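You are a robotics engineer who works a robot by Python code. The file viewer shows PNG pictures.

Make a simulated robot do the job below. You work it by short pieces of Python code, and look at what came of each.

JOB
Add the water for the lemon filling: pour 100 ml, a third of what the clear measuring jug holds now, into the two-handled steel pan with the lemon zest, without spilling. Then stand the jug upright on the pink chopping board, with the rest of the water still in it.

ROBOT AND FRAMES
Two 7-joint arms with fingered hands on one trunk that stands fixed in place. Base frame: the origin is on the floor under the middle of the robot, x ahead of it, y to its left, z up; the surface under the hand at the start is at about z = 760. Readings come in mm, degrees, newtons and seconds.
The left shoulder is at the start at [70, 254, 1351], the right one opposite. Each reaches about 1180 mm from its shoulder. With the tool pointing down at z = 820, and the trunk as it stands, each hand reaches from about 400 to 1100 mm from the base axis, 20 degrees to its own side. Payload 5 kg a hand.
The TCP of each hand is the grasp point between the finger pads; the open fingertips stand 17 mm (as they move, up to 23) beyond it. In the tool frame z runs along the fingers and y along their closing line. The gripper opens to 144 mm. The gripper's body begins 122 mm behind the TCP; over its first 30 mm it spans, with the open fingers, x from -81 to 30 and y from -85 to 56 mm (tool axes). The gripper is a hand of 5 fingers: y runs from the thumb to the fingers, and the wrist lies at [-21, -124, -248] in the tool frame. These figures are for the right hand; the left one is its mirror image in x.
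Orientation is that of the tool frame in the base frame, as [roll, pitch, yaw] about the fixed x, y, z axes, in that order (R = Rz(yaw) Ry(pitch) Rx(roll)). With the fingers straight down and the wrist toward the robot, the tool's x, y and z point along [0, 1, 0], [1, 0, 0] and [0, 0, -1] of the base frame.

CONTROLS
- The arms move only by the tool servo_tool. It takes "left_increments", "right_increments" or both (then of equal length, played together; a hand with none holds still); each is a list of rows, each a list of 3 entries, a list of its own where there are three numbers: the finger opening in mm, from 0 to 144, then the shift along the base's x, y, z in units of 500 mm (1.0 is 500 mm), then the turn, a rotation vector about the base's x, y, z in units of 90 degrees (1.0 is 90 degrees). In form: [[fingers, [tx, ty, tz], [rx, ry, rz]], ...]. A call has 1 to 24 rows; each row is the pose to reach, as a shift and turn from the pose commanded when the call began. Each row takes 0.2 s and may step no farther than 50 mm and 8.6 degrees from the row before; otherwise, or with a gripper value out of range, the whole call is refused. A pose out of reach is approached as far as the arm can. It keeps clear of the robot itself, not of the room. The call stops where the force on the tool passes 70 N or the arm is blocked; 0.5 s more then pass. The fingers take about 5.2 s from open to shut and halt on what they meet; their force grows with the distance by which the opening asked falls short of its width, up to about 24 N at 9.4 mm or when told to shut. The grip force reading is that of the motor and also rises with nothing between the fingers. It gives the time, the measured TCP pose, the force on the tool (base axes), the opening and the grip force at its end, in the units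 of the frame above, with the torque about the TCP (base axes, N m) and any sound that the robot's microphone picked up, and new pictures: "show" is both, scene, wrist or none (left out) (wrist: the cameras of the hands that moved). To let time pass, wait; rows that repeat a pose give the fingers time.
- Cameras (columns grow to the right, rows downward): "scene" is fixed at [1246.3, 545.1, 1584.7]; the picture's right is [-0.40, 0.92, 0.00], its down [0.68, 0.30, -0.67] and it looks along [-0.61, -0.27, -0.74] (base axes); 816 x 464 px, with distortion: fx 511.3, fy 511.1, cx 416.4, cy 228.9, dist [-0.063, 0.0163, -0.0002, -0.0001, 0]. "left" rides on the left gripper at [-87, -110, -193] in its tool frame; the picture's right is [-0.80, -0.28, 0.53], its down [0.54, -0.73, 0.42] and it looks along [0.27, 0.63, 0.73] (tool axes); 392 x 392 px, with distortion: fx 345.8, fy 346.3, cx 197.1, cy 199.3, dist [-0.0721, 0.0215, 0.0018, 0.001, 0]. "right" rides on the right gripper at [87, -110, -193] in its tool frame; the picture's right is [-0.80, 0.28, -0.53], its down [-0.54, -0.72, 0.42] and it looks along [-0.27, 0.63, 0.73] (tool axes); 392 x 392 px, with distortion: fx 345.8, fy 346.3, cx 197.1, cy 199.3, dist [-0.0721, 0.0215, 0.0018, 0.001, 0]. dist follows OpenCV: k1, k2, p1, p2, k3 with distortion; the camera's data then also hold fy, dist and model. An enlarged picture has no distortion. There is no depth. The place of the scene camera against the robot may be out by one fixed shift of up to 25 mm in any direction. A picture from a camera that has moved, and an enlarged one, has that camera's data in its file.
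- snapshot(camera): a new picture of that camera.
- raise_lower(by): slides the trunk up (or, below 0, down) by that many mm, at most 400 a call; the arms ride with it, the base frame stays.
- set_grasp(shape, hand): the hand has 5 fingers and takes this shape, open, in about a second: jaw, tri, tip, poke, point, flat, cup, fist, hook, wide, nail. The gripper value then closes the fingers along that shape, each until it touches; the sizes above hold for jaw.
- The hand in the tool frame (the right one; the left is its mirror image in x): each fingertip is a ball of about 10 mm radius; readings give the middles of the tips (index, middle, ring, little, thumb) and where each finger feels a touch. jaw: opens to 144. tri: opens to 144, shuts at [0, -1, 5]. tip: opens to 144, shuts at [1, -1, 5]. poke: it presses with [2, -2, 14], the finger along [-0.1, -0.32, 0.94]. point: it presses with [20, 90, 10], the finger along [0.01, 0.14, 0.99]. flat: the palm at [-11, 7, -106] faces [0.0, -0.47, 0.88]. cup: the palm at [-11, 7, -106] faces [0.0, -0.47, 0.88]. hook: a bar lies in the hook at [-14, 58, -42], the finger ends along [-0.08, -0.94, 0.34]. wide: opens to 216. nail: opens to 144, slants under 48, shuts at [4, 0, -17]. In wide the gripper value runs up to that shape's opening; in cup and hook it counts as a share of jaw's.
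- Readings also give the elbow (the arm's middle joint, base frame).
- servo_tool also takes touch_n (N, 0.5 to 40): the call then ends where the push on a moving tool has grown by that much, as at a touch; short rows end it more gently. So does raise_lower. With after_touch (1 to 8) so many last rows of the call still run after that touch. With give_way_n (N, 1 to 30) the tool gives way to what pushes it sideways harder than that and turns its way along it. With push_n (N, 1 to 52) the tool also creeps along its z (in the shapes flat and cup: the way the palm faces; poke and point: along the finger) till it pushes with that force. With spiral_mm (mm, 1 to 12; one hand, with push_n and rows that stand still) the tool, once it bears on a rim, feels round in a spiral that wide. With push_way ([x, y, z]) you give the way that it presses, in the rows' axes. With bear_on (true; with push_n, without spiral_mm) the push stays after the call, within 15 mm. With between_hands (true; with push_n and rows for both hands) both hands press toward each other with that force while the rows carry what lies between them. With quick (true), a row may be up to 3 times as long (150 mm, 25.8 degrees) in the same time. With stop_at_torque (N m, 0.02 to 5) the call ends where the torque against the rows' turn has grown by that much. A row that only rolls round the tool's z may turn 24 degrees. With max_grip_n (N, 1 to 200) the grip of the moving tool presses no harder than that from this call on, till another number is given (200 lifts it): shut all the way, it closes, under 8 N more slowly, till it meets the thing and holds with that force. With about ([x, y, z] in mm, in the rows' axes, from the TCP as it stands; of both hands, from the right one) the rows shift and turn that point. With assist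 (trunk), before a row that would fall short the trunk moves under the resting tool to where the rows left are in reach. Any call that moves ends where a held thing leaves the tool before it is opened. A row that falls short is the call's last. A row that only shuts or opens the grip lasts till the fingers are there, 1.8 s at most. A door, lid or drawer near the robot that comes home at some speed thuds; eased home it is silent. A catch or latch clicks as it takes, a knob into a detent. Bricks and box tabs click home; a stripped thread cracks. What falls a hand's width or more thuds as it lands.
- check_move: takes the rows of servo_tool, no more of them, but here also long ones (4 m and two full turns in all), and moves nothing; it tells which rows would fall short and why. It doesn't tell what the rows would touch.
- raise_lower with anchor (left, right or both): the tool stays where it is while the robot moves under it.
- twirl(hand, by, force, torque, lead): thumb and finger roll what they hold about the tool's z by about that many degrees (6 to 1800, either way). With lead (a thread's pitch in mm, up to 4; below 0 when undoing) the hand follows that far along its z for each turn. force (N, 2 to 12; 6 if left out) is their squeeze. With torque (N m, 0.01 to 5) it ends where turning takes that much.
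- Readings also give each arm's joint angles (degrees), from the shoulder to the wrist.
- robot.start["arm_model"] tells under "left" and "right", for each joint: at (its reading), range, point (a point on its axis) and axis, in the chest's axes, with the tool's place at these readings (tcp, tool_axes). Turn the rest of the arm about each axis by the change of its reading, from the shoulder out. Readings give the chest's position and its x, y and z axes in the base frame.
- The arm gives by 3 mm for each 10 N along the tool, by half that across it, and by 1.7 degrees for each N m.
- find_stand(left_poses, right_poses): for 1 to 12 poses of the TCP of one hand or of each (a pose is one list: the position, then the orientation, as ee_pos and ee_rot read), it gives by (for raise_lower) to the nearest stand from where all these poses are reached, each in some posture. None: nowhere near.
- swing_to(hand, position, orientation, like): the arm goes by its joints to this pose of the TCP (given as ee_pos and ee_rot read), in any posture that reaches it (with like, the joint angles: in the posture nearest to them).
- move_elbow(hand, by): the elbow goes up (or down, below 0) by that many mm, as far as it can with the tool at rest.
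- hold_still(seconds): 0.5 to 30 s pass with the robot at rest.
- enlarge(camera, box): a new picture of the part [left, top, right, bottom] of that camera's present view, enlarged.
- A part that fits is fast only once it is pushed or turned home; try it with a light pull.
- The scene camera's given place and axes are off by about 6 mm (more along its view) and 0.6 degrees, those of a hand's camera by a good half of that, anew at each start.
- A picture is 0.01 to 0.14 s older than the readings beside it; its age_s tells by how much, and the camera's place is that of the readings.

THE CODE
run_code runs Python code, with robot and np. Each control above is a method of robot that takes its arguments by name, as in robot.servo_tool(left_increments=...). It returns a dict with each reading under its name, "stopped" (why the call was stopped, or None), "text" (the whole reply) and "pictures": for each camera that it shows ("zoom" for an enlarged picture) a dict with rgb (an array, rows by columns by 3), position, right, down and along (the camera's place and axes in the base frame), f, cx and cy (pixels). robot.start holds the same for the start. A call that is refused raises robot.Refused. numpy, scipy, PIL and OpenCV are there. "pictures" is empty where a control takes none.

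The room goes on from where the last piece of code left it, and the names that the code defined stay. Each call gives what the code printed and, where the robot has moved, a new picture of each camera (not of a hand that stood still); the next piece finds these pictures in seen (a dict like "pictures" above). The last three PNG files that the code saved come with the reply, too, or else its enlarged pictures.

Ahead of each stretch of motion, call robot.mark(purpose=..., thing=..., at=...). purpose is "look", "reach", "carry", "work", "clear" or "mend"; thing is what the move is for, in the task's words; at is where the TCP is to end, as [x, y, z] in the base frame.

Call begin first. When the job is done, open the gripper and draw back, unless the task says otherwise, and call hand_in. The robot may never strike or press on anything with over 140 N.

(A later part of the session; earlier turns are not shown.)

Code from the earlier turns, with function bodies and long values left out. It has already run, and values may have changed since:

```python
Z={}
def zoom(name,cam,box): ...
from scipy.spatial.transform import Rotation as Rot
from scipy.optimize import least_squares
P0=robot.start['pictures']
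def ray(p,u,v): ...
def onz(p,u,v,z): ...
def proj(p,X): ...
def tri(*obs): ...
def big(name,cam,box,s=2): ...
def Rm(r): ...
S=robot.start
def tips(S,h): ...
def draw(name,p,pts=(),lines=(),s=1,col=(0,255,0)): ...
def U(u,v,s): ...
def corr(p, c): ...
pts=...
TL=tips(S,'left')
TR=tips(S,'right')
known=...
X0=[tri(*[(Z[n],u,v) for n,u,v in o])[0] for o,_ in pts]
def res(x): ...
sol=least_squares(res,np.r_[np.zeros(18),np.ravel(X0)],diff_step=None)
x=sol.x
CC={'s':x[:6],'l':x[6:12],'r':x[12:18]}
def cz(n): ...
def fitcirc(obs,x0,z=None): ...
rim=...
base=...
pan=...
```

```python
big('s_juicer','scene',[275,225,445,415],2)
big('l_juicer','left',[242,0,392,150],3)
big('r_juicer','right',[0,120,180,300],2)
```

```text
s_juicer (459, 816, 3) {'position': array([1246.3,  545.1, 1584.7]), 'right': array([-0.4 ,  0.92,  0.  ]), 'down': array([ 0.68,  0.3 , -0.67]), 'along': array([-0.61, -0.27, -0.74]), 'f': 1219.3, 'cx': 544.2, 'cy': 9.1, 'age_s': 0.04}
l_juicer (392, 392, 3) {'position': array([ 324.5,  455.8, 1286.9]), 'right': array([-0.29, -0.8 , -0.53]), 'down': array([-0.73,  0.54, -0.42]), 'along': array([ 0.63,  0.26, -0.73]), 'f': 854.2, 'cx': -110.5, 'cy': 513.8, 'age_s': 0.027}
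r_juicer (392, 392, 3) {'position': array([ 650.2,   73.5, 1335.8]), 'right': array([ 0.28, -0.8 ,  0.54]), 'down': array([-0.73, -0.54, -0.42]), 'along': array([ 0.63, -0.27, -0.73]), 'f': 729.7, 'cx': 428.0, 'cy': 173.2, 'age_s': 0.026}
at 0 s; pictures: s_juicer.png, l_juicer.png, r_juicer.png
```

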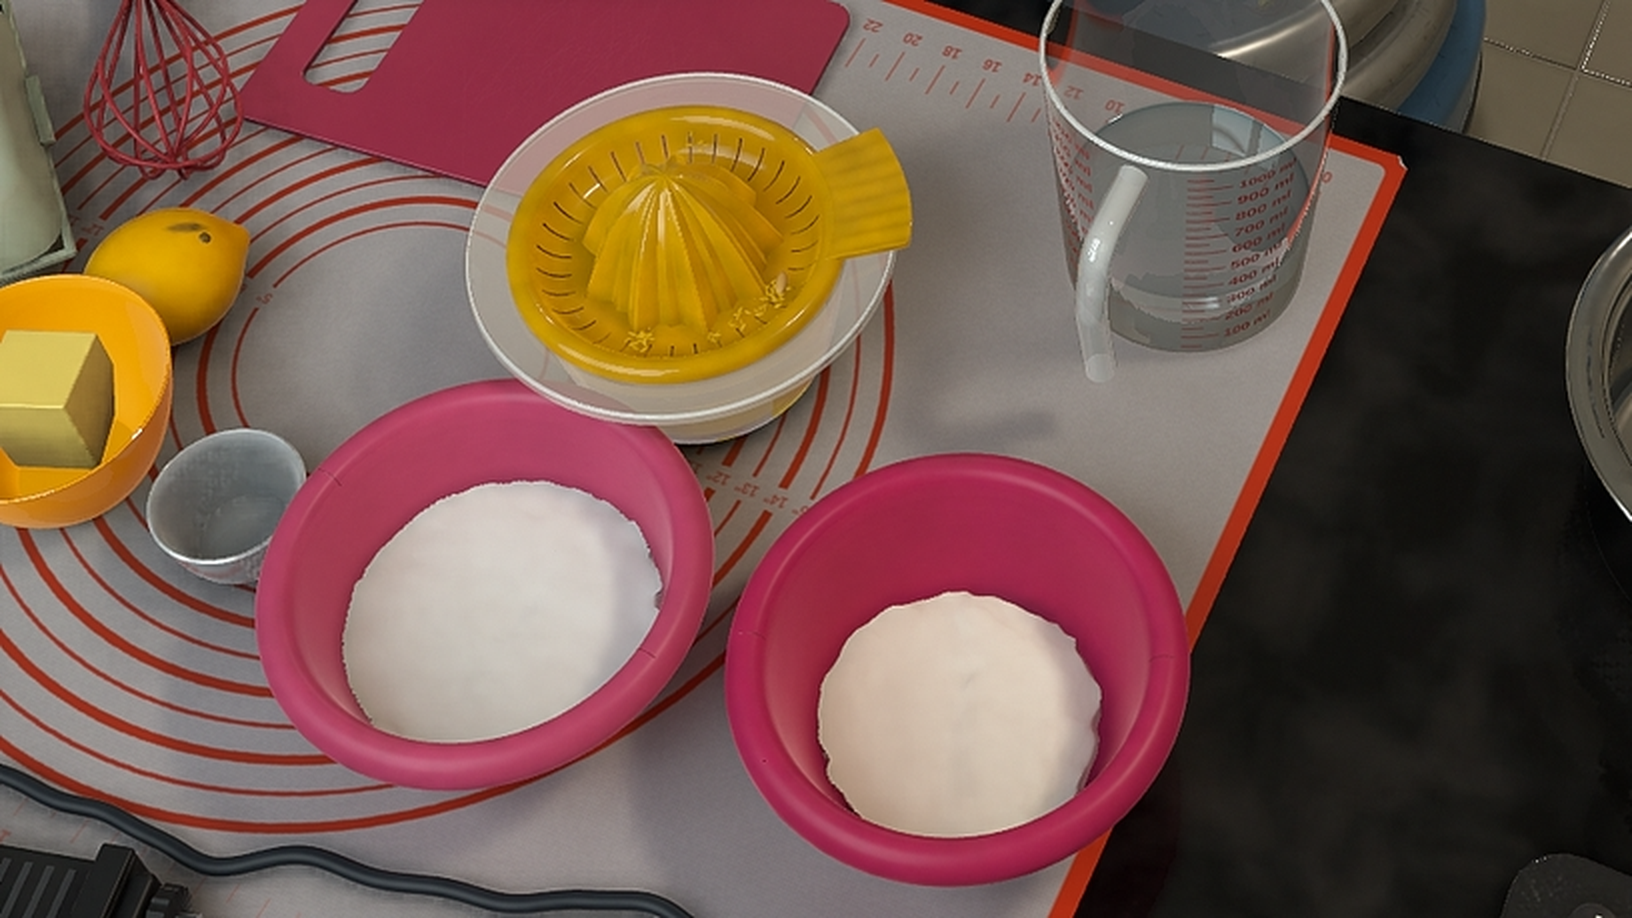

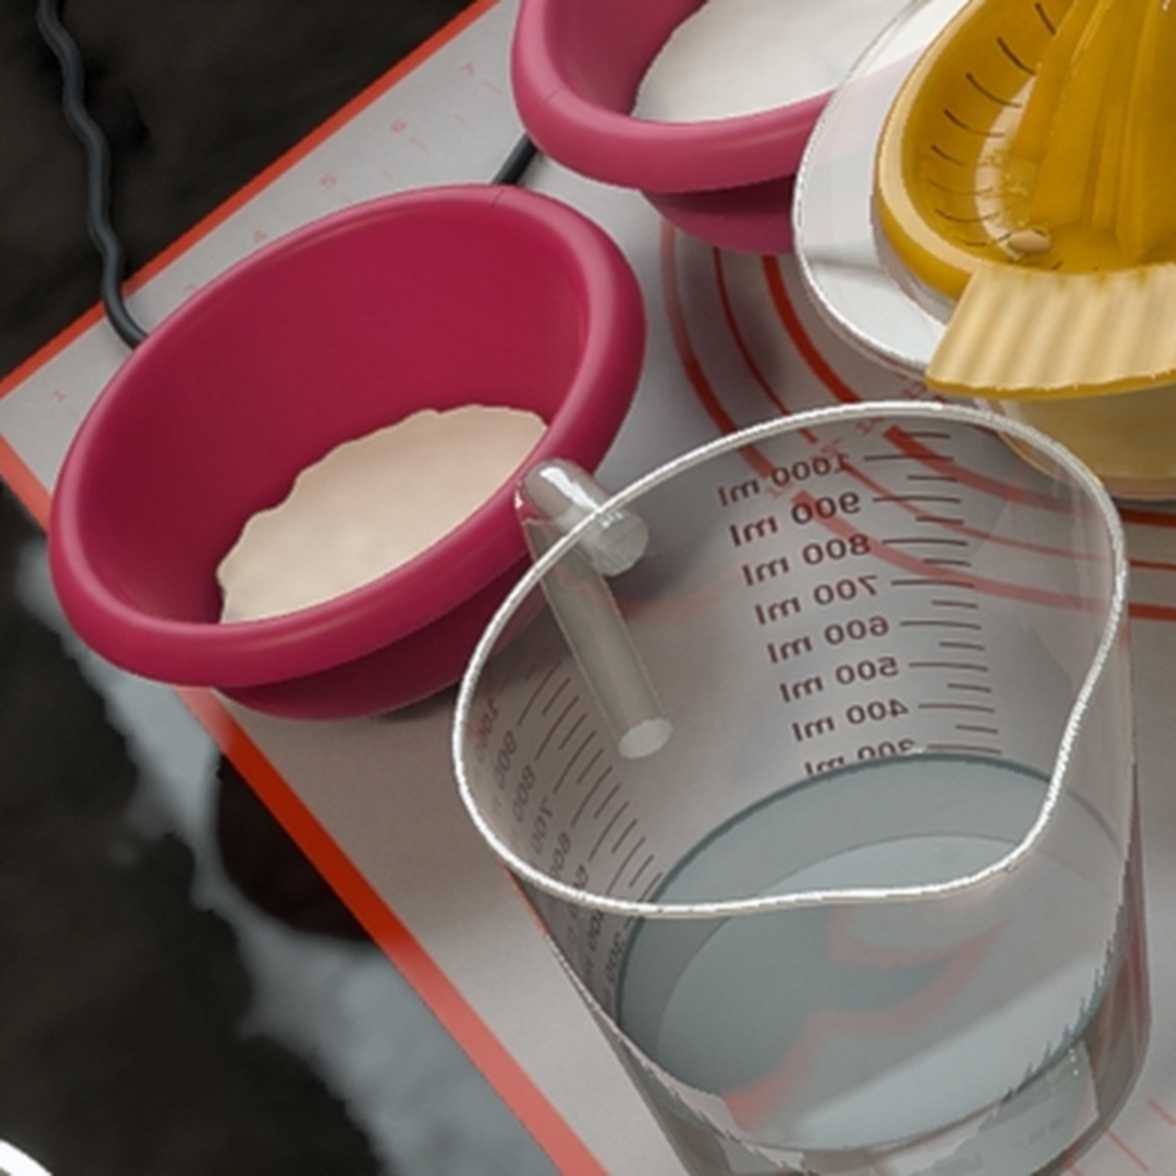

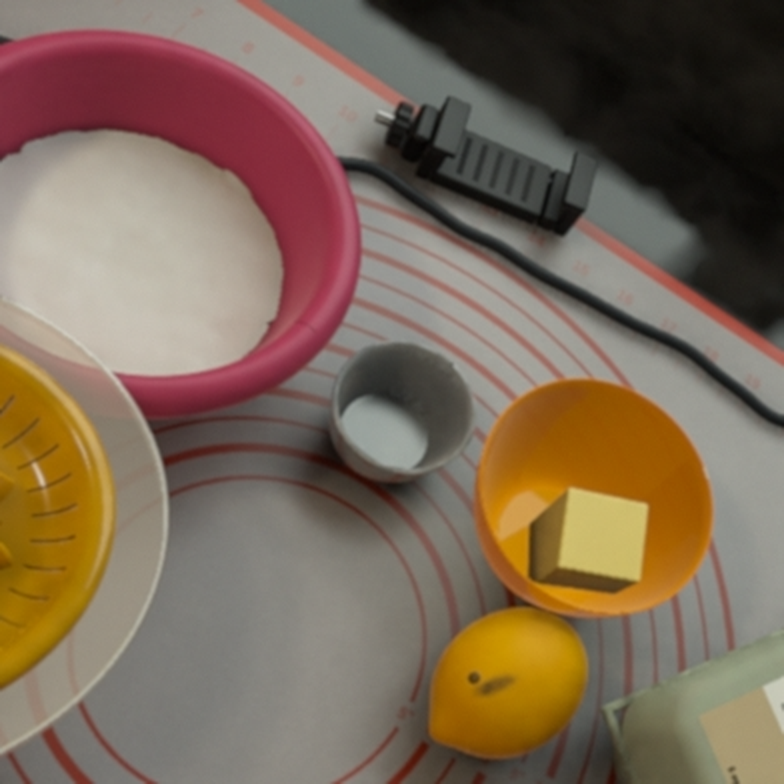

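```python
big('s_rh2','scene',[110,0,290,150],2)
big('s_lh2','scene',[560,0,740,150],2)
draw('r_full',P0['right'],[tips(S,'right')],s=3)
```

```text
s_rh2 (459, 816, 3) {'position': array([1246.3,  545.1, 1584.7]), 'right': array([-0.4 ,  0.92,  0.  ]), 'down': array([ 0.68,  0.3 , -0.67]), 'along': array([-0.61, -0.27, -0.74]), 'f': 1494.5, 'cx': 1055.8, 'cy': 690.8, 'age_s': 0.04}
s_lh2 (459, 816, 3) {'position': array([1246.3,  545.1, 1584.7]), 'right': array([-0.4 ,  0.92,  0.  ]), 'down': array([ 0.68,  0.3 , -0.67]), 'along': array([-0.61, -0.27, -0.74]), 'f': 1490.3, 'cx': -290.8, 'cy': 690.4, 'age_s': 0.04}
at 0 s; pictures: s_rh2.png, s_lh2.png, r_full.png
```

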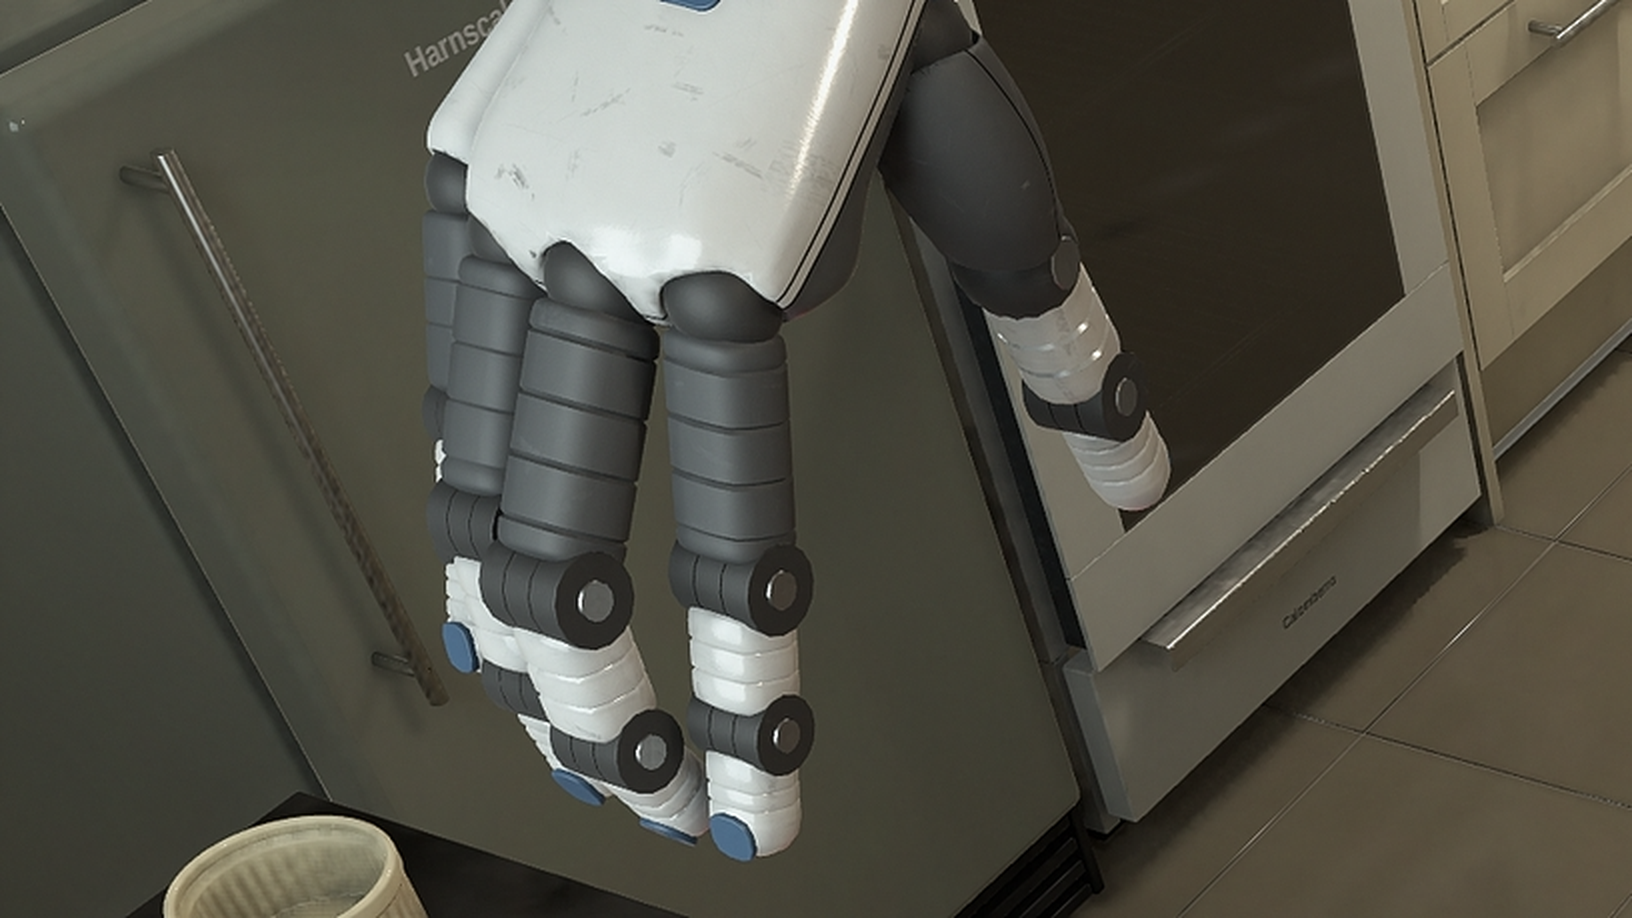

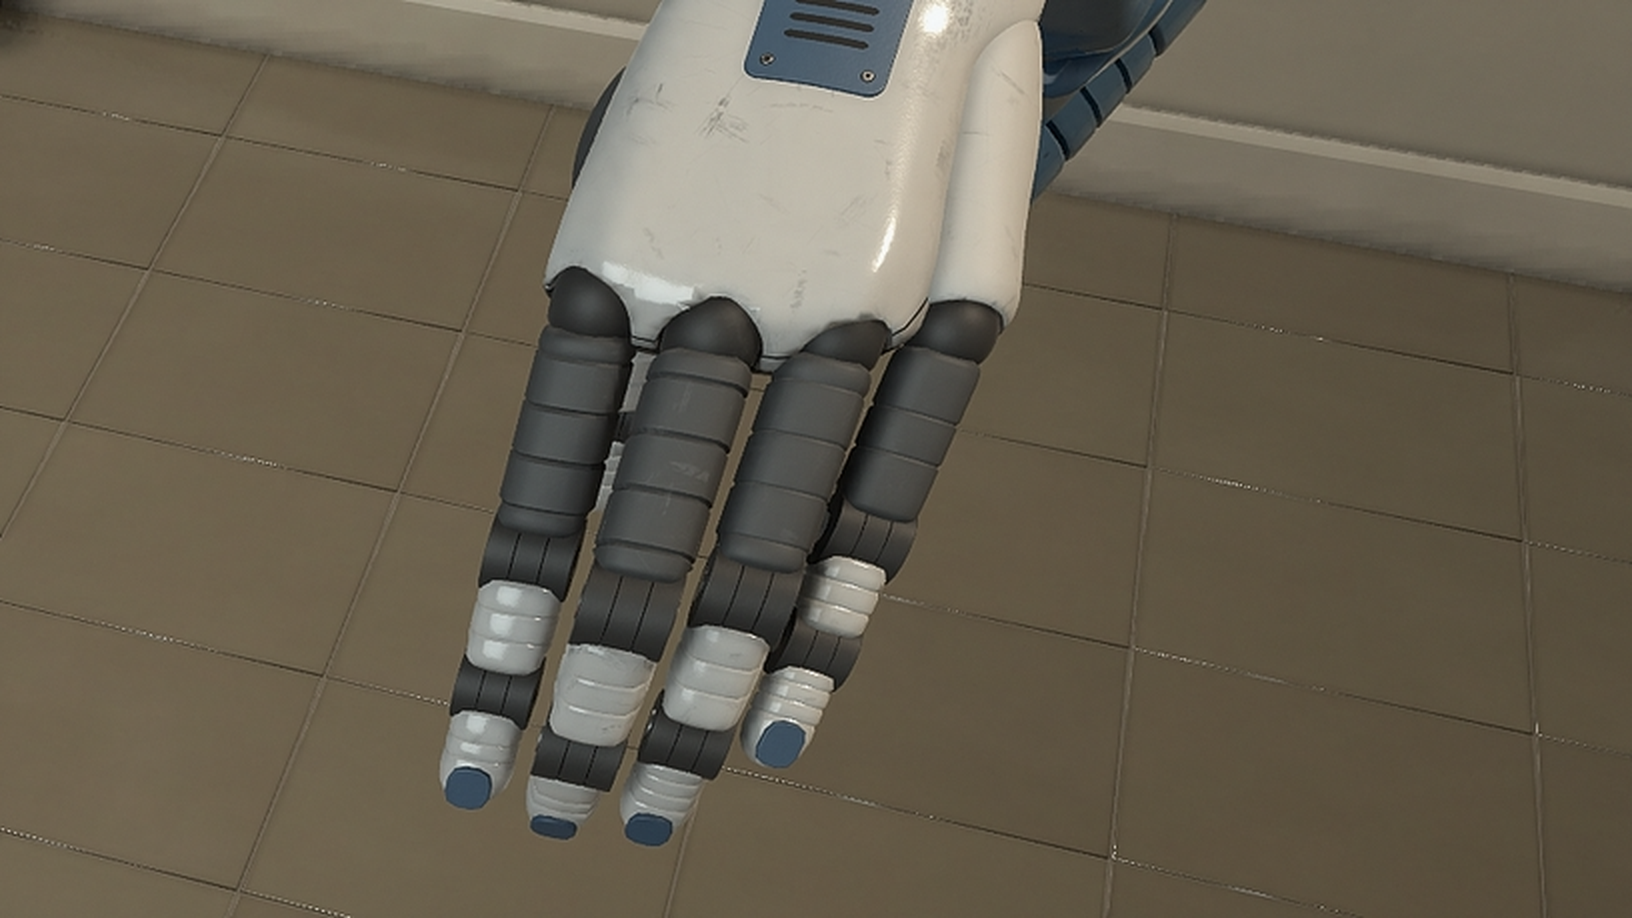

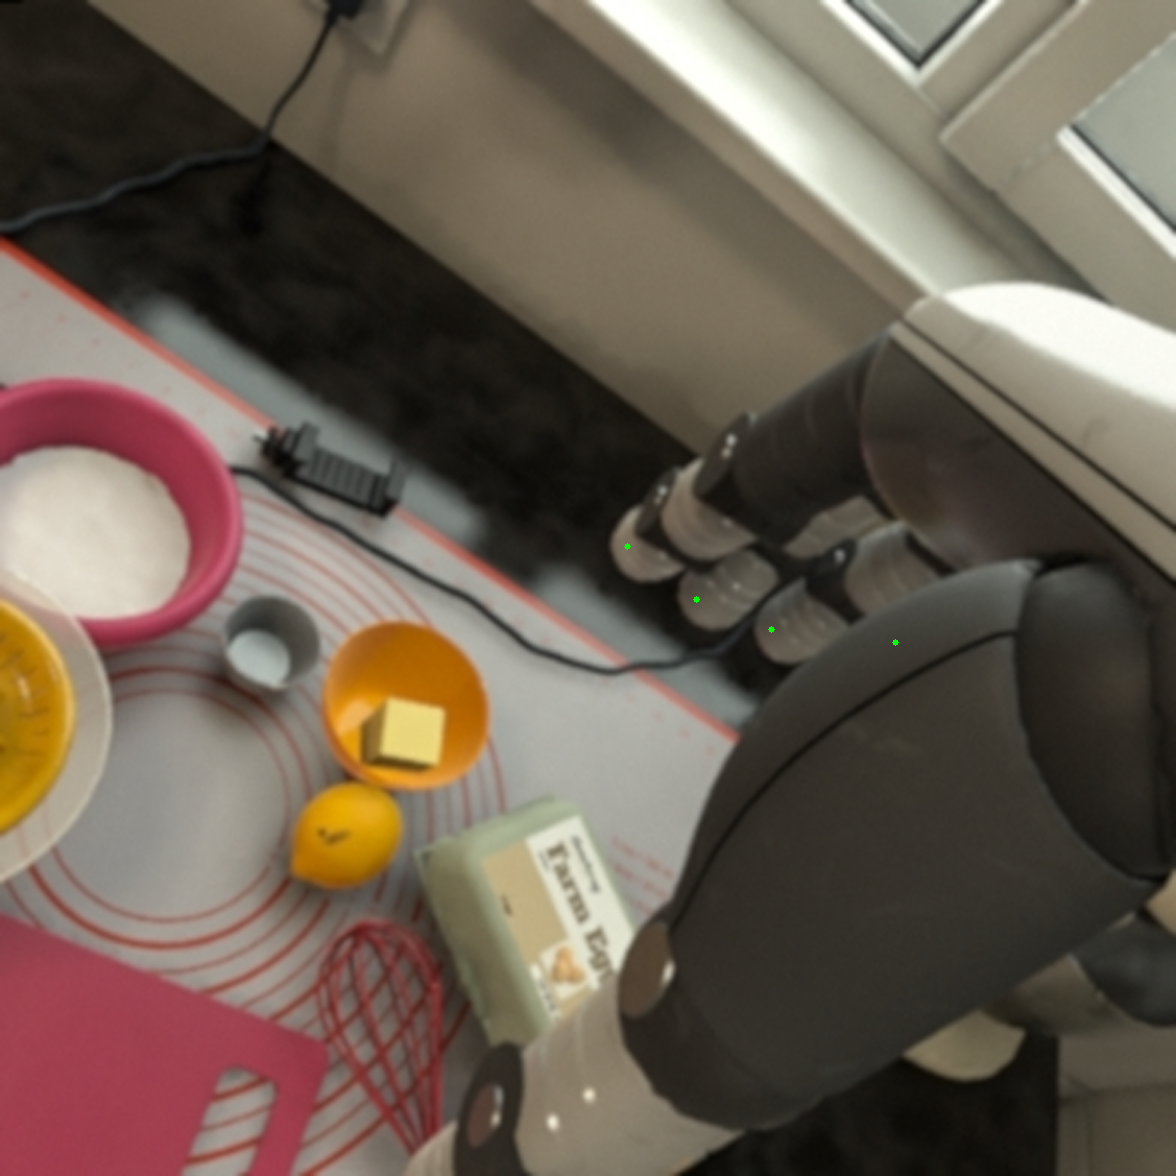

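```python
print('tab corner',tri((cz('s_juicer'),*U(910,246,2)),(cz('l_juicer'),*U(927,378,3))))
print('tab root',tri((cz('s_juicer'),*U(828,257,2)),(cz('l_juicer'),*U(980,265,3))))
jb=[('s_juicer',*U(u,v,2)) for u,v in [(467,260),(490,180),(580,100),(700,72),(820,100),(885,290),(820,375),(680,424),(560,400),(490,335)]]+[('l_juicer',*U(u,v,3)) for u,v in [(795,210),(815,290),(880,350),(830,100),(900,12)]]+[('r_juicer',*U(u,v,2)) for u,v in [(168,520),(145,420),(70,335),(140,625),(60,715)]]
print('juicer bowl',fitcirc(jb,[820,190,80,870]))
pb=[('s_juicer',*U(u,v,2)) for u,v in [(726,670),(770,550),(860,475),(960,453),(1080,485),(1160,560),(1190,660),(1160,780)]]+[('l_juicer',*U(u,v,3)) for u,v in [(50,540),(100,390),(250,245),(450,184),(590,225),(645,330)]]
print('pink bowl',fitcirc(pb,[920,350,80,830]))
for n,(u,v) in dict(b1=(302,86),b2=(608,163),b3=(202,235),b4=(360,280),hole1=(338,130),hole2=(288,214)).items(): print(n,onz(cz('s_board'),u,v,764))
RR=Rm(S['right_ee_rot']);pr=np.array(S['right_ee_pos'])
for n,a,b in [('iPIP',(783,590),(731,445)),('iDIP',(787,735),(662,497)),('tMCP',(1064,263),(645,968)),('tIP',(1126,396),(485,1113))]:
    X,e=tri((cz('s_rh2'),*U(*a,2)),(cz('r'),*U(*b,3)));print(n,(X-pr)@RR,e)
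def ontx(n,u,v,xt):
    o,d=ray(cz(n),u,v);o=(o-pr)@RR;d=d@RR;return o+d*(xt-o[0])/d[0]
for n,a,xt in [('iMCP',(722,305),10),('mMCP',(600,285),-16),('mPIP',(595,600),-5),('mDIP',(651,751),-6),('tbase',(935,45),10)]: print(n,ontx('s_rh2',*U(*a,2),xt))
print('wall',onz(cz('r'),*U(270,140,3),760),onz(cz('l'),*U(361,263,3),760))
```

```text
tab corner (array([769.2, 250.5, 840.7]), [0.9, 0.9])
tab root (array([787.1, 225.5, 841.7]), [0.0, 0.0])
juicer bowl (array([797.71, 167.95,  82.83, 837.17]), array([-0.2,  1.3,  1.8,  0.3,  0. ,  0.2,  2.8,  2. , -0. , -1.6, -1.2,
       -1.5, -1.3, -0.6, -0.8, -0.4,  0.6,  1.1, -0.9, -1.9]))
pink bowl (array([907.02, 336.83,  80.17, 821.48]), array([-1.3, -0.9,  0.8,  0.6, -0.8, -0.5,  0.2,  2.4, -3. , -0.6,  3.4,
       -0.5, -2. ,  2.3]))
b1 [ 631.31 -102.49  764.  ]
b2 [609.72 138.33 764.  ]
b3 [776.37 -82.69 764.  ]
b4 [766.35  36.52 764.  ]
hole1 [658.1  -53.24 764.  ]
hole2 [737.82 -40.2  764.  ]
iPIP [ 23.71  61.76 -54.15] [1.8, 1.8]
iDIP [ 20.39  73.43 -19.46] [1.3, 1.3]
tMCP [ 20.37 -60.07 -74.03] [0.2, 0.2]
tIP [ 14.72 -74.38 -28.1 ] [0.2, 0.2]
iMCP [  10.     36.21 -108.62]
mMCP [ -16.     44.79 -112.21]
mPIP [ -5.    87.58 -58.45]
mDIP [ -6.    89.93 -17.47]
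tbase [  10.    -49.67 -131.89]
wall [1342.76  263.58  760.  ] [1337.86  745.56  760.  ]
at 0 s; pictures: none, as the robot has not moved
```

```python
JC=np.array([679.3,329.6]);ZB=761.5;ZR=896.
print('tab2',onz(cz('s_juicer'),*U(878,129,2),841),onz(cz('s_juicer'),*U(905,180,2),841))
def Rz(a):return Rot.from_euler('z',a,degrees=True).as_matrix()
def Rg(az,a):
    z=np.array([np.cos(np.radians(az))*np.sin(np.radians(a)),np.sin(np.radians(az))*np.sin(np.radians(a)),-np.cos(np.radians(a))])
    y=np.array([np.cos(np.radians(az+90)),np.sin(np.radians(az+90)),0]);return np.stack([np.cross(y,z),y,z],1)
FING={'i':([(-10,37,-109),(-10,62,-54),(-9,73,-19),(-9,82,5)],[14,13,11,10]),
'm':([(16,42,-108),(16,88,-58),(16,90,-17),(16,82,6)],[14,14,12,10]),
'r':([(42,36,-110),(41,80,-62),(40,86,-23),(39,83,0)],[14,13,12,10]),
'l':([(68,25,-112),(65,55,-72),(63,70,-48),(61,80,-27)],[14,12,11,10]),
't':([(-10,-50,-132),(-5,-60,-74),(-2,-74,-28),(0,-83,3)],[25,18,13,10])}
def hand(op=144):
    out={}
    for k,(P,r) in FING.items():
        P=np.array(P,float);L=np.linalg.norm(P[-1]-P[0]);ang=(144-op)/2/L*1.05*(-1 if k=='t' else 1)
        P=P[0]+(P-P[0])@Rot.from_rotvec([ang,0,0]).as_matrix().T
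        t=np.linspace(0,3,25);out[k]=np.stack([np.interp(t,range(4),P[:,i]) for i in range(3)]+[np.interp(t,range(4),r)],1)
    n=np.array([0,-.47,.88]);u=np.array([0,.88,.47])
    out['p']=np.array([[*(np.array([x,7,-106])+u*s-n*16),16] for x in np.linspace(-14,66,9) for s in np.linspace(-85,25,12)])
    out['w']=np.array([[21,-124,-248,50],[-87,-110,-193,30]])
    return out
def ring(c,r,z,n=90): t=np.linspace(0,2*np.pi,n);return np.stack([c[0]+r*np.cos(t),c[1]+r*np.sin(t),z+0*t],1)
def cloud(P,r): return np.c_[P,np.full(len(P),r)]
hp=np.array([(57,886),(80,884),(92,868),(92,835),(88,801)],float);t=np.linspace(0,4,40)
OBS={'jug':cloud(np.vstack([ring(JC,50.5+(z-ZB)/(ZR-ZB)*7.8,z) for z in np.linspace(ZB,ZR,35)]),0),
'handle':cloud(np.stack([JC[0]+np.interp(t,range(5),hp[:,0]),JC[1]+0*t,np.interp(t,range(5),hp[:,1])],1),7),
'juicer':cloud(np.vstack([ring((798,168),83,838),ring((798,168),70,800),ring((798,168),63,845),ring((798,168),20,870),[[798+r*np.cos(a),168+r*np.sin(a),842] for r in(70,80,89) for a in np.radians(np.linspace(108,141,14))]]),0),
'bowl':cloud(ring((907,337),74,822),7),'pan':cloud(ring((697.6,591.7),98,848),3)}
from scipy.spatial.distance import cdist
def clear(p,R,op=144,obs=None):
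    H=hand(op);o={}
    for n,O in (obs or OBS).items():
        o[n]={k:round(float((cdist(p+h[:,:3]@R.T,O[:,:3])-h[:,3:4]-O[:,3]).min())) for k,h in H.items()}
    return o
AM=S['arm_model']['left']
def fk(q,chest=None):
    R=np.eye(3);t=np.zeros(3);pts=[]
    for i in range(7):
        a=np.array(AM['axis'][i]);p=np.array(AM['point'][i]);pts.append(R@p+t)
        Ri=Rot.from_rotvec(a/np.linalg.norm(a)*np.radians(q[i]-AM['at'][i])).as_matrix()
        t=t+R@(p-Ri@p);R=R@Ri
    C=np.array(S['chest axes']).T;c=np.array(S['chest position']) if chest is None else chest
    return c+C@(R@AM['tcp']+t),C@R@np.array(AM['tool_axes']).T,c+np.array(pts)@C.T
lo,hi=np.array(AM['range']).T
def ik(p,R,q0,w=.02):
    def f(q):
        a,b,_=fk(q);return np.r_[a-p,300*Rot.from_matrix(b@R.T).as_rotvec(),w*(q-q0)]
    s=least_squares(f,np.clip(q0,lo+.1,hi-.1),bounds=(lo,hi));return s.x,np.linalg.norm(s.fun[:6])
q0=np.array(S['left_joint angles'])
for az in(-180,-170,-160):
  for a in(45,55,65):
    for zt in(840,852):
        R=Rg(az,a);p=np.r_[JC,zt]-R[:,2]*3
        c=clear(p,R);c2=clear(p,R,112)
        q,e=ik(p,R,np.array([60,50,60,60,60,-90,0.]))
        print(az,a,zt,'jug',c['jug'],'hd',min(c2['handle'].items(),key=lambda x:x[1]),'ju',min(c['juicer'].items(),key=lambda x:x[1]),'bowl',min(c['bowl'].values()),q.round(),round(e,1))
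```

```text
tab2 [723.21 214.01 841.  ] [741.88 235.42 841.  ]
-180 45 840 jug {'i': -1, 'm': 18, 'r': 25, 'l': 39, 't': 2, 'p': 20, 'w': 133} hd ('p', 15) ju ('r', -4) bowl 38 [  60.   21.  -49.   22.   92. -115.  -75.] 0.1
-180 45 852 jug {'i': -1, 'm': 18, 'r': 24, 'l': 38, 't': 2, 'p': 28, 'w': 144} hd ('l', 22) ju ('l', -1) bowl 48 [  59.   23.  -51.   26.   95. -115.  -72.] 0.1
-180 55 840 jug {'i': 4, 'm': 18, 'r': 23, 'l': 37, 't': 7, 'p': 22, 'w': 131} hd ('p', 12) ju ('r', -9) bowl 16 [  67.   17. -106.   10.  143. -115.  -79.] 25.1
-180 55 852 jug {'i': 3, 'm': 17, 'r': 23, 'l': 36, 't': 6, 'p': 28, 'w': 140} hd ('p', 18) ju ('r', -3) bowl 27 [  69.   17. -120.   10.  156. -115.  -79.] 21.4
-180 65 840 jug {'i': 6, 'm': 18, 'r': 22, 'l': 33, 't': 9, 'p': 28, 'w': 130} hd ('p', 9) ju ('m', -4) bowl -7 [  69.   18. -127.   14.  164. -115.  -74.] 54.2
-180 65 852 jug {'i': 5, 'm': 17, 'r': 21, 'l': 33, 't': 9, 'p': 30, 'w': 138} hd ('p', 13) ju ('r', -10) bowl 4 [  70.   19. -127.   16.  164. -115.  -73.] 50.8
-170 45 840 jug {'i': -1, 'm': 18, 'r': 25, 'l': 39, 't': 2, 'p': 20, 'w': 133} hd ('p', 9) ju ('r', -1) bowl 33 [  51.   23.  -26.   33.   80. -115.  -64.] 0.0
-170 45 852 jug {'i': -1, 'm': 18, 'r': 24, 'l': 38, 't': 2, 'p': 28, 'w': 144} hd ('l', 10) ju ('r', 2) bowl 43 [  51.   24.  -28.   36.   83. -115.  -61.] 0.0
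-170 55 840 jug {'i': 3, 'm': 18, 'r': 23, 'l': 37, 't': 7, 'p': 22, 'w': 131} hd ('p', 5) ju ('r', -1) bowl 13 [  62.   19.  -57.    9.  103. -115.  -71.] 14.3
-170 55 852 jug {'i': 3, 'm': 17, 'r': 23, 'l': 36, 't': 6, 'p': 28, 'w': 141} hd ('l', 10) ju ('r', 0) bowl 23 [  64.   19.  -69.    9.  115. -115.  -70.] 10.4
-170 65 840 jug {'i': 6, 'm': 18, 'r': 22, 'l': 33, 't': 9, 'p': 28, 'w': 130} hd ('p', 3) ju ('m', -3) bowl -6 [  65.   19. -113.   10.  159. -115.  -68.] 42.2
-170 65 852 jug {'i': 5, 'm': 17, 'r': 21, 'l': 33, 't': 9, 'p': 30, 'w': 138} hd ('p', 7) ju ('r', -1) bowl 3 [  67.   20. -118.   11.  164. -115.  -68.] 38.2
-160 45 840 jug {'i': -1, 'm': 18, 'r': 25, 'l': 39, 't': 2, 'p': 20, 'w': 133} hd ('l', 0) ju ('m', 6) bowl 30 [  44.   22.   -8.   42.   71. -115.  -55.] 0.0
-160 45 852 jug {'i': -1, 'm': 18, 'r': 24, 'l': 38, 't': 2, 'p': 28, 'w': 144} hd ('l', 0) ju ('r', 6) bowl 39 [  44.   23.  -10.   44.   74. -115.  -53.] 0.0
-160 55 840 jug {'i': 4, 'm': 18, 'r': 23, 'l': 37, 't': 7, 'p': 22, 'w': 131} hd ('l', 0) ju ('m', 4) bowl 11 [  61.   17.   12.    5.   40. -115.  -68.] 0.5
-160 55 852 jug {'i': 3, 'm': 17, 'r': 23, 'l': 36, 't': 6, 'p': 28, 'w': 140} hd ('l', 0) ju ('r', 7) bowl 22 [  55.   22.  -26.   21.   84. -115.  -58.] 0.1
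-160 65 840 jug {'i': 6, 'm': 18, 'r': 22, 'l': 33, 't': 9, 'p': 28, 'w': 130} hd ('i', -4) ju ('m', 2) bowl -2 [  59.   21.  -52.    9.  108. -115.  -60.] 27.5
-160 65 852 jug {'i': 5, 'm': 17, 'r': 21, 'l': 33, 't': 9, 'p': 30, 'w': 138} hd ('l', -1) ju ('m', 6) bowl 4 [  61.   21.  -63.    9.  119. -115.  -59.] 23.3
at 0 s; pictures: none, as the robot has not moved
```

```python
def Rg3(az,a,ro): return Rz(az)@Rot.from_euler('x',ro,degrees=True).as_matrix()@Rg(0,a)
OPS=np.arange(160,60,-2.);HS=[hand(o) for o in OPS]
def sdj(X):
    d=X[:,:2]-JC;r=np.linalg.norm(d,axis=1);z=np.minimum(X[:,2],ZR)
    dr=r-(50.5+(z-ZB)/(ZR-ZB)*7.8)
    return np.where(X[:,2]>ZR,np.hypot(dr,X[:,2]-ZR),dr)
def contacts(p,R):
    out={}
    for k in 'timr':
        for o,H in zip(OPS,HS):
            X=p+H[k][:,:3]@R.T;s=sdj(X)-H[k][:,3];i=s.argmin()
            if s[i]<0: out[k]=(int(o),round(i/8,1),round(np.degrees(np.arctan2(*(X[i,:2]-JC)[::-1]))),round(ZR-X[i,2]));break
    return out
def ikm(p,R,q0,dz=0):
    def f(q):
        a,b,_=fk(q);return np.r_[a+[0,0,dz]-p,300*Rot.from_matrix(b@R.T).as_rotvec(),.001*(q-q0),.03*q[5]]
    s=least_squares(f,np.clip(q0,lo+.1,hi-.1),bounds=(lo,hi));return s.x,np.linalg.norm(s.fun[:6])
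for az in(-178,-170,-163):
  for a in(45,55):
    for ro in(0,12,22):
        R=Rg3(az,a,ro);p=np.r_[JC,845]-Rz(az)[:,0]*3
        c=clear(p,R);c2=clear(p,R,108)
        q,e=ikm(p,R,np.array([40,30,20,60,60,-90,-40.]))
        m=lambda d:min(d.items(),key=lambda x:x[1])
        print(az,a,ro,'jug',c['jug']['i'],c['jug']['t'],'hd',list(c2['handle'].values())[:6],'ju',m(c['juicer']),m(c2['juicer']),'bowl',m(c['bowl']),q.round(),round(e,1))
        print('     ',{k:tuple(float(x) for x in v) for k,v in contacts(p,R).items()})
```

```text
-178 45 0 jug -1 3 hd [28, 27, 23, 19, 31, 16] ju ('r', -3) ('r', 5) bowl ('l', 39) [  74.   23. -129.   24.  164. -102.  -83.] 0.1
      {'t': (132.0, 1.4, 59.0, 9.0), 'i': (146.0, 0.9, -55.0, 1.0), 'm': (108.0, 3.0, -82.0, 70.0), 'r': (94.0, 3.0, -64.0, 84.0)}
-178 45 12 jug -9 10 hd [22, 22, 18, 16, 40, 13] ju ('l', -3) ('l', 12) bowl ('l', 43) [  66.   19. -110.    9.  156. -114.  -90.] 8.0
      {'t': (116.0, 2.1, 77.0, 48.0), 'i': (160.0, 1.2, -61.0, -3.0), 'm': (104.0, 3.0, -82.0, 57.0), 'r': (84.0, 3.0, -65.0, 73.0)}
-178 45 22 jug -10 11 hd [18, 18, 14, 13, 47, 12] ju ('l', 3) ('l', 11) bowl ('p', 42) [  66.   22. -112.   12.  164. -115.  -94.] 22.0
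      {'t': (118.0, 2.9, 90.0, 78.0), 'i': (160.0, 1.8, -71.0, -3.0), 'm': (106.0, 3.0, -82.0, 45.0), 'r': (80.0, 3.0, -66.0, 63.0)}
-178 55 0 jug 4 7 hd [24, 24, 21, 20, 29, 13] ju ('r', -7) ('r', 0) bowl ('l', 18) [  67.   17. -109.    9.  147. -115.  -78.] 22.6
      {'t': (122.0, 1.9, 68.0, 31.0), 'i': (132.0, 1.4, -63.0, 20.0), 'm': (108.0, 3.0, -85.0, 70.0), 'r': (98.0, 3.0, -70.0, 87.0)}
-178 55 12 jug -5 11 hd [17, 18, 17, 20, 38, 10] ju ('l', 0) ('r', 8) bowl ('p', 20) [  67.   20. -119.   13.  164. -115.  -84.] 37.1
      {'t': (114.0, 2.4, 80.0, 55.0), 'i': (160.0, 1.1, -54.0, 0.0), 'm': (104.0, 3.0, -85.0, 57.0), 'r': (86.0, 3.0, -71.0, 76.0)}
-178 55 22 jug -11 11 hd [12, 14, 14, 19, 45, 9] ju ('l', -4) ('l', 10) bowl ('p', 15) [  66.   24. -112.   18.  164. -115.  -88.] 52.2
      {'t': (118.0, 2.8, 88.0, 75.0), 'i': (160.0, 1.5, -60.0, -4.0), 'm': (106.0, 3.0, -85.0, 46.0), 'r': (82.0, 3.0, -71.0, 66.0)}
-170 45 0 jug -1 3 hd [22, 19, 14, 10, 39, 12] ju ('r', -1) ('r', 10) bowl ('l', 35) [  75.   29. -125.   33.  164.  -95.  -77.] 0.0
      {'t': (132.0, 1.4, 67.0, 9.0), 'i': (146.0, 0.9, -47.0, 1.0), 'm': (108.0, 3.0, -74.0, 70.0), 'r': (94.0, 3.0, -56.0, 84.0)}
-170 45 12 jug -9 10 hd [16, 15, 10, 7, 48, 11] ju ('l', 1) ('r', 14) bowl ('l', 41) [  68.   26. -114.   20.  164. -105.  -84.] 0.1
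      {'t': (116.0, 2.1, 85.0, 48.0), 'i': (160.0, 1.2, -53.0, -3.0), 'm': (104.0, 3.0, -74.0, 57.0), 'r': (84.0, 3.0, -57.0, 73.0)}
-170 45 22 jug -10 11 hd [14, 13, 7, 5, 55, 11] ju ('l', 5) ('l', 15) bowl ('l', 44) [  63.   22. -100.    9.  159. -114.  -90.] 8.9
      {'t': (118.0, 2.9, 98.0, 78.0), 'i': (160.0, 1.8, -63.0, -3.0), 'm': (106.0, 3.0, -74.0, 45.0), 'r': (80.0, 3.0, -58.0, 63.0)}
-170 55 0 jug 4 7 hd [15, 15, 12, 10, 37, 8] ju ('r', -1) ('r', 7) bowl ('l', 15) [  65.   19.  -99.    9.  143. -113.  -73.] 13.6
      {'t': (122.0, 1.9, 76.0, 31.0), 'i': (132.0, 1.4, -55.0, 20.0), 'm': (108.0, 3.0, -77.0, 70.0), 'r': (98.0, 3.0, -62.0, 87.0)}
-170 55 12 jug -5 11 hd [10, 10, 8, 10, 46, 7] ju ('r', 1) ('r', 11) bowl ('l', 20) [  65.   21. -110.    9.  162. -115.  -80.] 25.6
      {'t': (114.0, 2.4, 88.0, 55.0), 'i': (160.0, 1.1, -46.0, 0.0), 'm': (104.0, 3.0, -77.0, 57.0), 'r': (86.0, 3.0, -63.0, 76.0)}
-170 55 22 jug -11 11 hd [7, 7, 6, 10, 53, 7] ju ('l', -2) ('l', 15) bowl ('p', 20) [  64.   24. -106.   14.  164. -115.  -84.] 38.0
      {'t': (118.0, 2.8, 96.0, 75.0), 'i': (160.0, 1.5, -52.0, -4.0), 'm': (106.0, 3.0, -77.0, 46.0), 'r': (82.0, 3.0, -63.0, 66.0)}
-163 45 0 jug -1 3 hd [15, 12, 6, 2, 45, 9] ju ('r', 4) ('r', 16) bowl ('l', 32) [  76.   33. -122.   40.  164.  -88.  -72.] 0.0
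      {'t': (132.0, 1.4, 74.0, 9.0), 'i': (146.0, 0.9, -40.0, 1.0), 'm': (108.0, 3.0, -67.0, 70.0), 'r': (94.0, 3.0, -49.0, 84.0)}
-163 45 12 jug -8 10 hd [12, 9, 4, 1, 54, 10] ju ('r', 5) ('r', 17) bowl ('l', 39) [  69.   33. -110.   33.  164.  -95.  -79.] 0.0
      {'t': (116.0, 2.1, 92.0, 48.0), 'i': (160.0, 1.2, -46.0, -3.0), 'm': (104.0, 3.0, -67.0, 57.0), 'r': (84.0, 3.0, -50.0, 73.0)}
-163 45 22 jug -11 11 hd [11, 9, 2, -2, 61, 14] ju ('l', 10) ('l', 20) bowl ('l', 45) [  63.   30. -101.   21.  164. -105.  -85.] 0.1
      {'t': (118.0, 2.9, 105.0, 78.0), 'i': (160.0, 1.8, -56.0, -3.0), 'm': (106.0, 3.0, -67.0, 45.0), 'r': (80.0, 3.0, -51.0, 63.0)}
-163 55 0 jug 4 7 hd [8, 8, 5, 2, 44, 5] ju ('m', 4) ('m', 14) bowl ('p', 14) [  66.   21. -110.    9.  158. -110.  -70.] 4.0
      {'t': (122.0, 1.9, 83.0, 31.0), 'i': (132.0, 1.4, -48.0, 20.0), 'm': (108.0, 3.0, -70.0, 70.0), 'r': (98.0, 3.0, -55.0, 87.0)}
-163 55 12 jug -4 11 hd [5, 4, 2, 3, 53, 7] ju ('r', 2) ('r', 16) bowl ('p', 20) [  62.   22.  -90.    9.  147. -113.  -75.] 14.4
      {'t': (114.0, 2.4, 95.0, 55.0), 'i': (160.0, 1.1, -39.0, 0.0), 'm': (104.0, 3.0, -70.0, 57.0), 'r': (86.0, 3.0, -56.0, 76.0)}
-163 55 22 jug -11 11 hd [3, 2, 0, 3, 59, 9] ju ('l', 3) ('r', 17) bowl ('l', 24) [  62.   23. -100.    9.  164. -115.  -82.] 25.1
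      {'t': (118.0, 2.8, 103.0, 75.0), 'i': (160.0, 1.5, -45.0, -4.0), 'm': (106.0, 3.0, -70.0, 46.0), 'r': (82.0, 3.0, -56.0, 66.0)}
at 0 s; pictures: none, as the robot has not moved
```

```python
PC=np.array([697.6,591.7])
def hand(op=144):
    out={}
    for k,(P,r) in FING.items():
        P=np.array(P,float);L=np.linalg.norm(P[-1]-P[0]);ang=(144-op)/2/L*1.05*(-1 if k=='t' else 1)
        P=P[0]+(P-P[0])@Rot.from_rotvec([ang,0,0]).as_matrix().T
        t=np.linspace(0,3,25);out[k]=np.stack([np.interp(t,range(4),P[:,i]) for i in range(3)]+[np.interp(t,range(4),r)],1)
    n=np.array([0,-.47,.88]);u=np.array([0,.88,.47])
    out['p']=np.array([[*(np.array([x,7,-106])+u*s-n*20),21] for x in np.linspace(-10,61,9) for s in np.linspace(-85,20 if x<45 else 8,12)])
    out['w']=np.array([[21,-124+.607*s,-248+.795*s,r] for s,r in[(0,50),(25,45),(55,42),(80,38),(105,32)]])
    out['c']=np.array([[-87,-110,-193,28],[-50,-100,-198,20]])
    return out
ph=np.array([[PC[0]+s*r,PC[1]+y+s*r*.04,838] for s in(-1,1) for r in np.linspace(90,148,10) for y in np.linspace(-1,1,13)*min(44,44-(r-125)*.8)])
OBS['pan']=cloud(np.vstack([ring(PC,98,848)]+[ring(PC,86,z) for z in range(765,845,10)]+[ph]),2)
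def jugpts(n=120):
    o=[]
    for z in np.linspace(ZB,ZR,35):
        t=np.linspace(-np.pi,np.pi,n);r=50.5+(z-ZB)/(ZR-ZB)*7.8+14*np.exp(-(t/.3)**2)*max(0,1-(ZR-z)/40)**1.5
        o.append(np.stack([JC[0]-r*np.cos(t),JC[1]-r*np.sin(t),z+0*t],1))
    return np.vstack(o)
OBS['jug']=cloud(jugpts(),0)
m=lambda d:min(d.items(),key=lambda x:x[1])
def low(p,R,op=144): return round(min(((p+h[:,:3]@R.T)[:,2]-h[:,3]).min() for h in hand(op).values())-761)
for az in(-68,-64):
  for a in(65,72,80):
    for dp in(0,6):
        R=Rg(az,a);f=Rz(az)[:,0];p=np.r_[JC,832]+f*dp
        c=clear(p,R)
        q,e=ik(p,R,q0)
        print(az,a,dp,'jug',c['jug']['i'],c['jug']['t'],'hd',m(c['handle']),'ju',m(c['juicer']),'pan',c['pan']['p'],c['pan']['w'],c['pan']['l'],'low',low(p,R),q.round(),round(e,1))
        print('     ',{k:tuple(float(x) for x in v) for k,v in contacts(p,R).items()})
# handle profile, in its vertical plane
for u,v in[(707,512),(680,555),(655,600),(643,650),(641,700),(646,760),(654,818)]:
    o,d=ray(cz('s_jug'),*U(u,v,2));print(o+d*(329.7-o[1])/d[1])
```

```text
-68 65 0 jug 5 9 hd ('i', 9) ju ('i', 91) pan 20 60 35 low 17 [ -1.   5.  27.  98.  66. -61.   7.] 0.0
      {'t': (118.0, 2.0, -178.0, 51.0), 'i': (126.0, 1.6, 42.0, 43.0), 'm': (106.0, 3.0, 19.0, 83.0), 'r': (100.0, 3.0, 31.0, 102.0)}
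-68 65 6 jug 3 6 hd ('i', 3) ju ('i', 85) pan 25 63 39 low 17 [ -1.   4.  26.  98.  66. -60.   8.] 0.0
      {'t': (126.0, 1.8, 179.0, 45.0), 'i': (134.0, 1.4, 44.0, 39.0), 'm': (106.0, 3.0, 14.0, 83.0), 'r': (102.0, 3.0, 26.0, 102.0)}
-68 72 0 jug 7 10 hd ('i', 10) ju ('i', 91) pan 23 44 39 low 11 [ -0.   2.  30.  94.  73. -62.   3.] 0.0
      {'t': (118.0, 2.1, -176.0, 55.0), 'i': (124.0, 1.8, 40.0, 47.0), 'm': (106.0, 3.0, 17.0, 83.0), 'r': (102.0, 3.0, 27.0, 103.0)}
-68 72 6 jug 4 7 hd ('i', 4) ju ('i', 86) pan 28 47 44 low 11 [ -0.   2.  30.  94.  73. -62.   3.] 0.0
      {'t': (122.0, 1.9, -178.0, 52.0), 'i': (130.0, 1.5, 43.0, 44.0), 'm': (104.0, 3.0, 11.0, 83.0), 'r': (102.0, 3.0, 22.0, 103.0)}
-68 80 0 jug 8 11 hd ('i', 11) ju ('i', 92) pan 26 35 43 low 6 [  2.  -0.  34.  89.  80. -65.  -2.] 0.0
      {'t': (116.0, 2.2, -173.0, 59.0), 'i': (122.0, 1.9, 38.0, 51.0), 'm': (106.0, 3.0, 15.0, 82.0), 'r': (102.0, 3.0, 22.0, 104.0)}
-68 80 6 jug 6 8 hd ('i', 5) ju ('i', 87) pan 31 38 48 low 6 [  2.  -1.  34.  90.  79. -65.  -2.] 0.0
      {'t': (120.0, 2.0, -175.0, 57.0), 'i': (126.0, 1.8, 37.0, 50.0), 'm': (104.0, 3.0, 9.0, 82.0), 'r': (100.0, 3.0, 16.0, 104.0)}
-64 65 0 jug 6 9 hd ('i', 15) ju ('i', 96) pan 23 71 39 low 17 [ -3.   3.  27. 100.  63. -57.  10.] 0.0
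      {'t': (118.0, 2.0, -174.0, 51.0), 'i': (126.0, 1.6, 46.0, 43.0), 'm': (106.0, 3.0, 23.0, 83.0), 'r': (100.0, 3.0, 35.0, 102.0)}
-64 65 6 jug 3 5 hd ('i', 9) ju ('i', 91) pan 28 74 43 low 17 [ -3.   2.  27. 100.  63. -57.  10.] 0.0
      {'t': (126.0, 1.8, -177.0, 45.0), 'i': (134.0, 1.4, 48.0, 39.0), 'm': (106.0, 3.0, 18.0, 83.0), 'r': (102.0, 3.0, 30.0, 102.0)}
-64 72 0 jug 7 10 hd ('i', 16) ju ('i', 97) pan 27 58 44 low 11 [ -2.   1.  30.  97.  71. -59.   5.] 0.0
      {'t': (118.0, 2.1, -172.0, 55.0), 'i': (124.0, 1.8, 44.0, 47.0), 'm': (106.0, 3.0, 21.0, 83.0), 'r': (102.0, 3.0, 31.0, 103.0)}
-64 72 6 jug 5 7 hd ('i', 10) ju ('i', 91) pan 31 61 48 low 11 [ -2.   0.  30.  97.  70. -58.   5.] 0.0
      {'t': (122.0, 1.9, -174.0, 52.0), 'i': (130.0, 1.5, 47.0, 44.0), 'm': (104.0, 3.0, 15.0, 83.0), 'r': (102.0, 3.0, 26.0, 103.0)}
-64 80 0 jug 8 11 hd ('i', 17) ju ('i', 98) pan 29 50 48 low 6 [  0.  -2.  35.  92.  78. -62.  -1.] 0.0
      {'t': (116.0, 2.2, -169.0, 59.0), 'i': (122.0, 1.9, 42.0, 51.0), 'm': (106.0, 3.0, 19.0, 82.0), 'r': (102.0, 3.0, 26.0, 104.0)}
-64 80 6 jug 6 8 hd ('i', 11) ju ('i', 92) pan 34 53 52 low 6 [  0.  -3.  34.  92.  78. -61.  -1.] 0.0
      {'t': (120.0, 2.0, -171.0, 57.0), 'i': (126.0, 1.8, 41.0, 50.0), 'm': (104.0, 3.0, 13.0, 82.0), 'r': (100.0, 3.0, 20.0, 104.0)}
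[735.93 329.7  884.06]
[751.56 329.7  886.58]
[765.71 329.7  886.94]
[772.6  329.7  876.59]
[774.07 329.7  859.06]
[771.7  329.7  831.76]
[767.44 329.7  801.5 ]
at 0 s; pictures: none, as the robot has not moved
```

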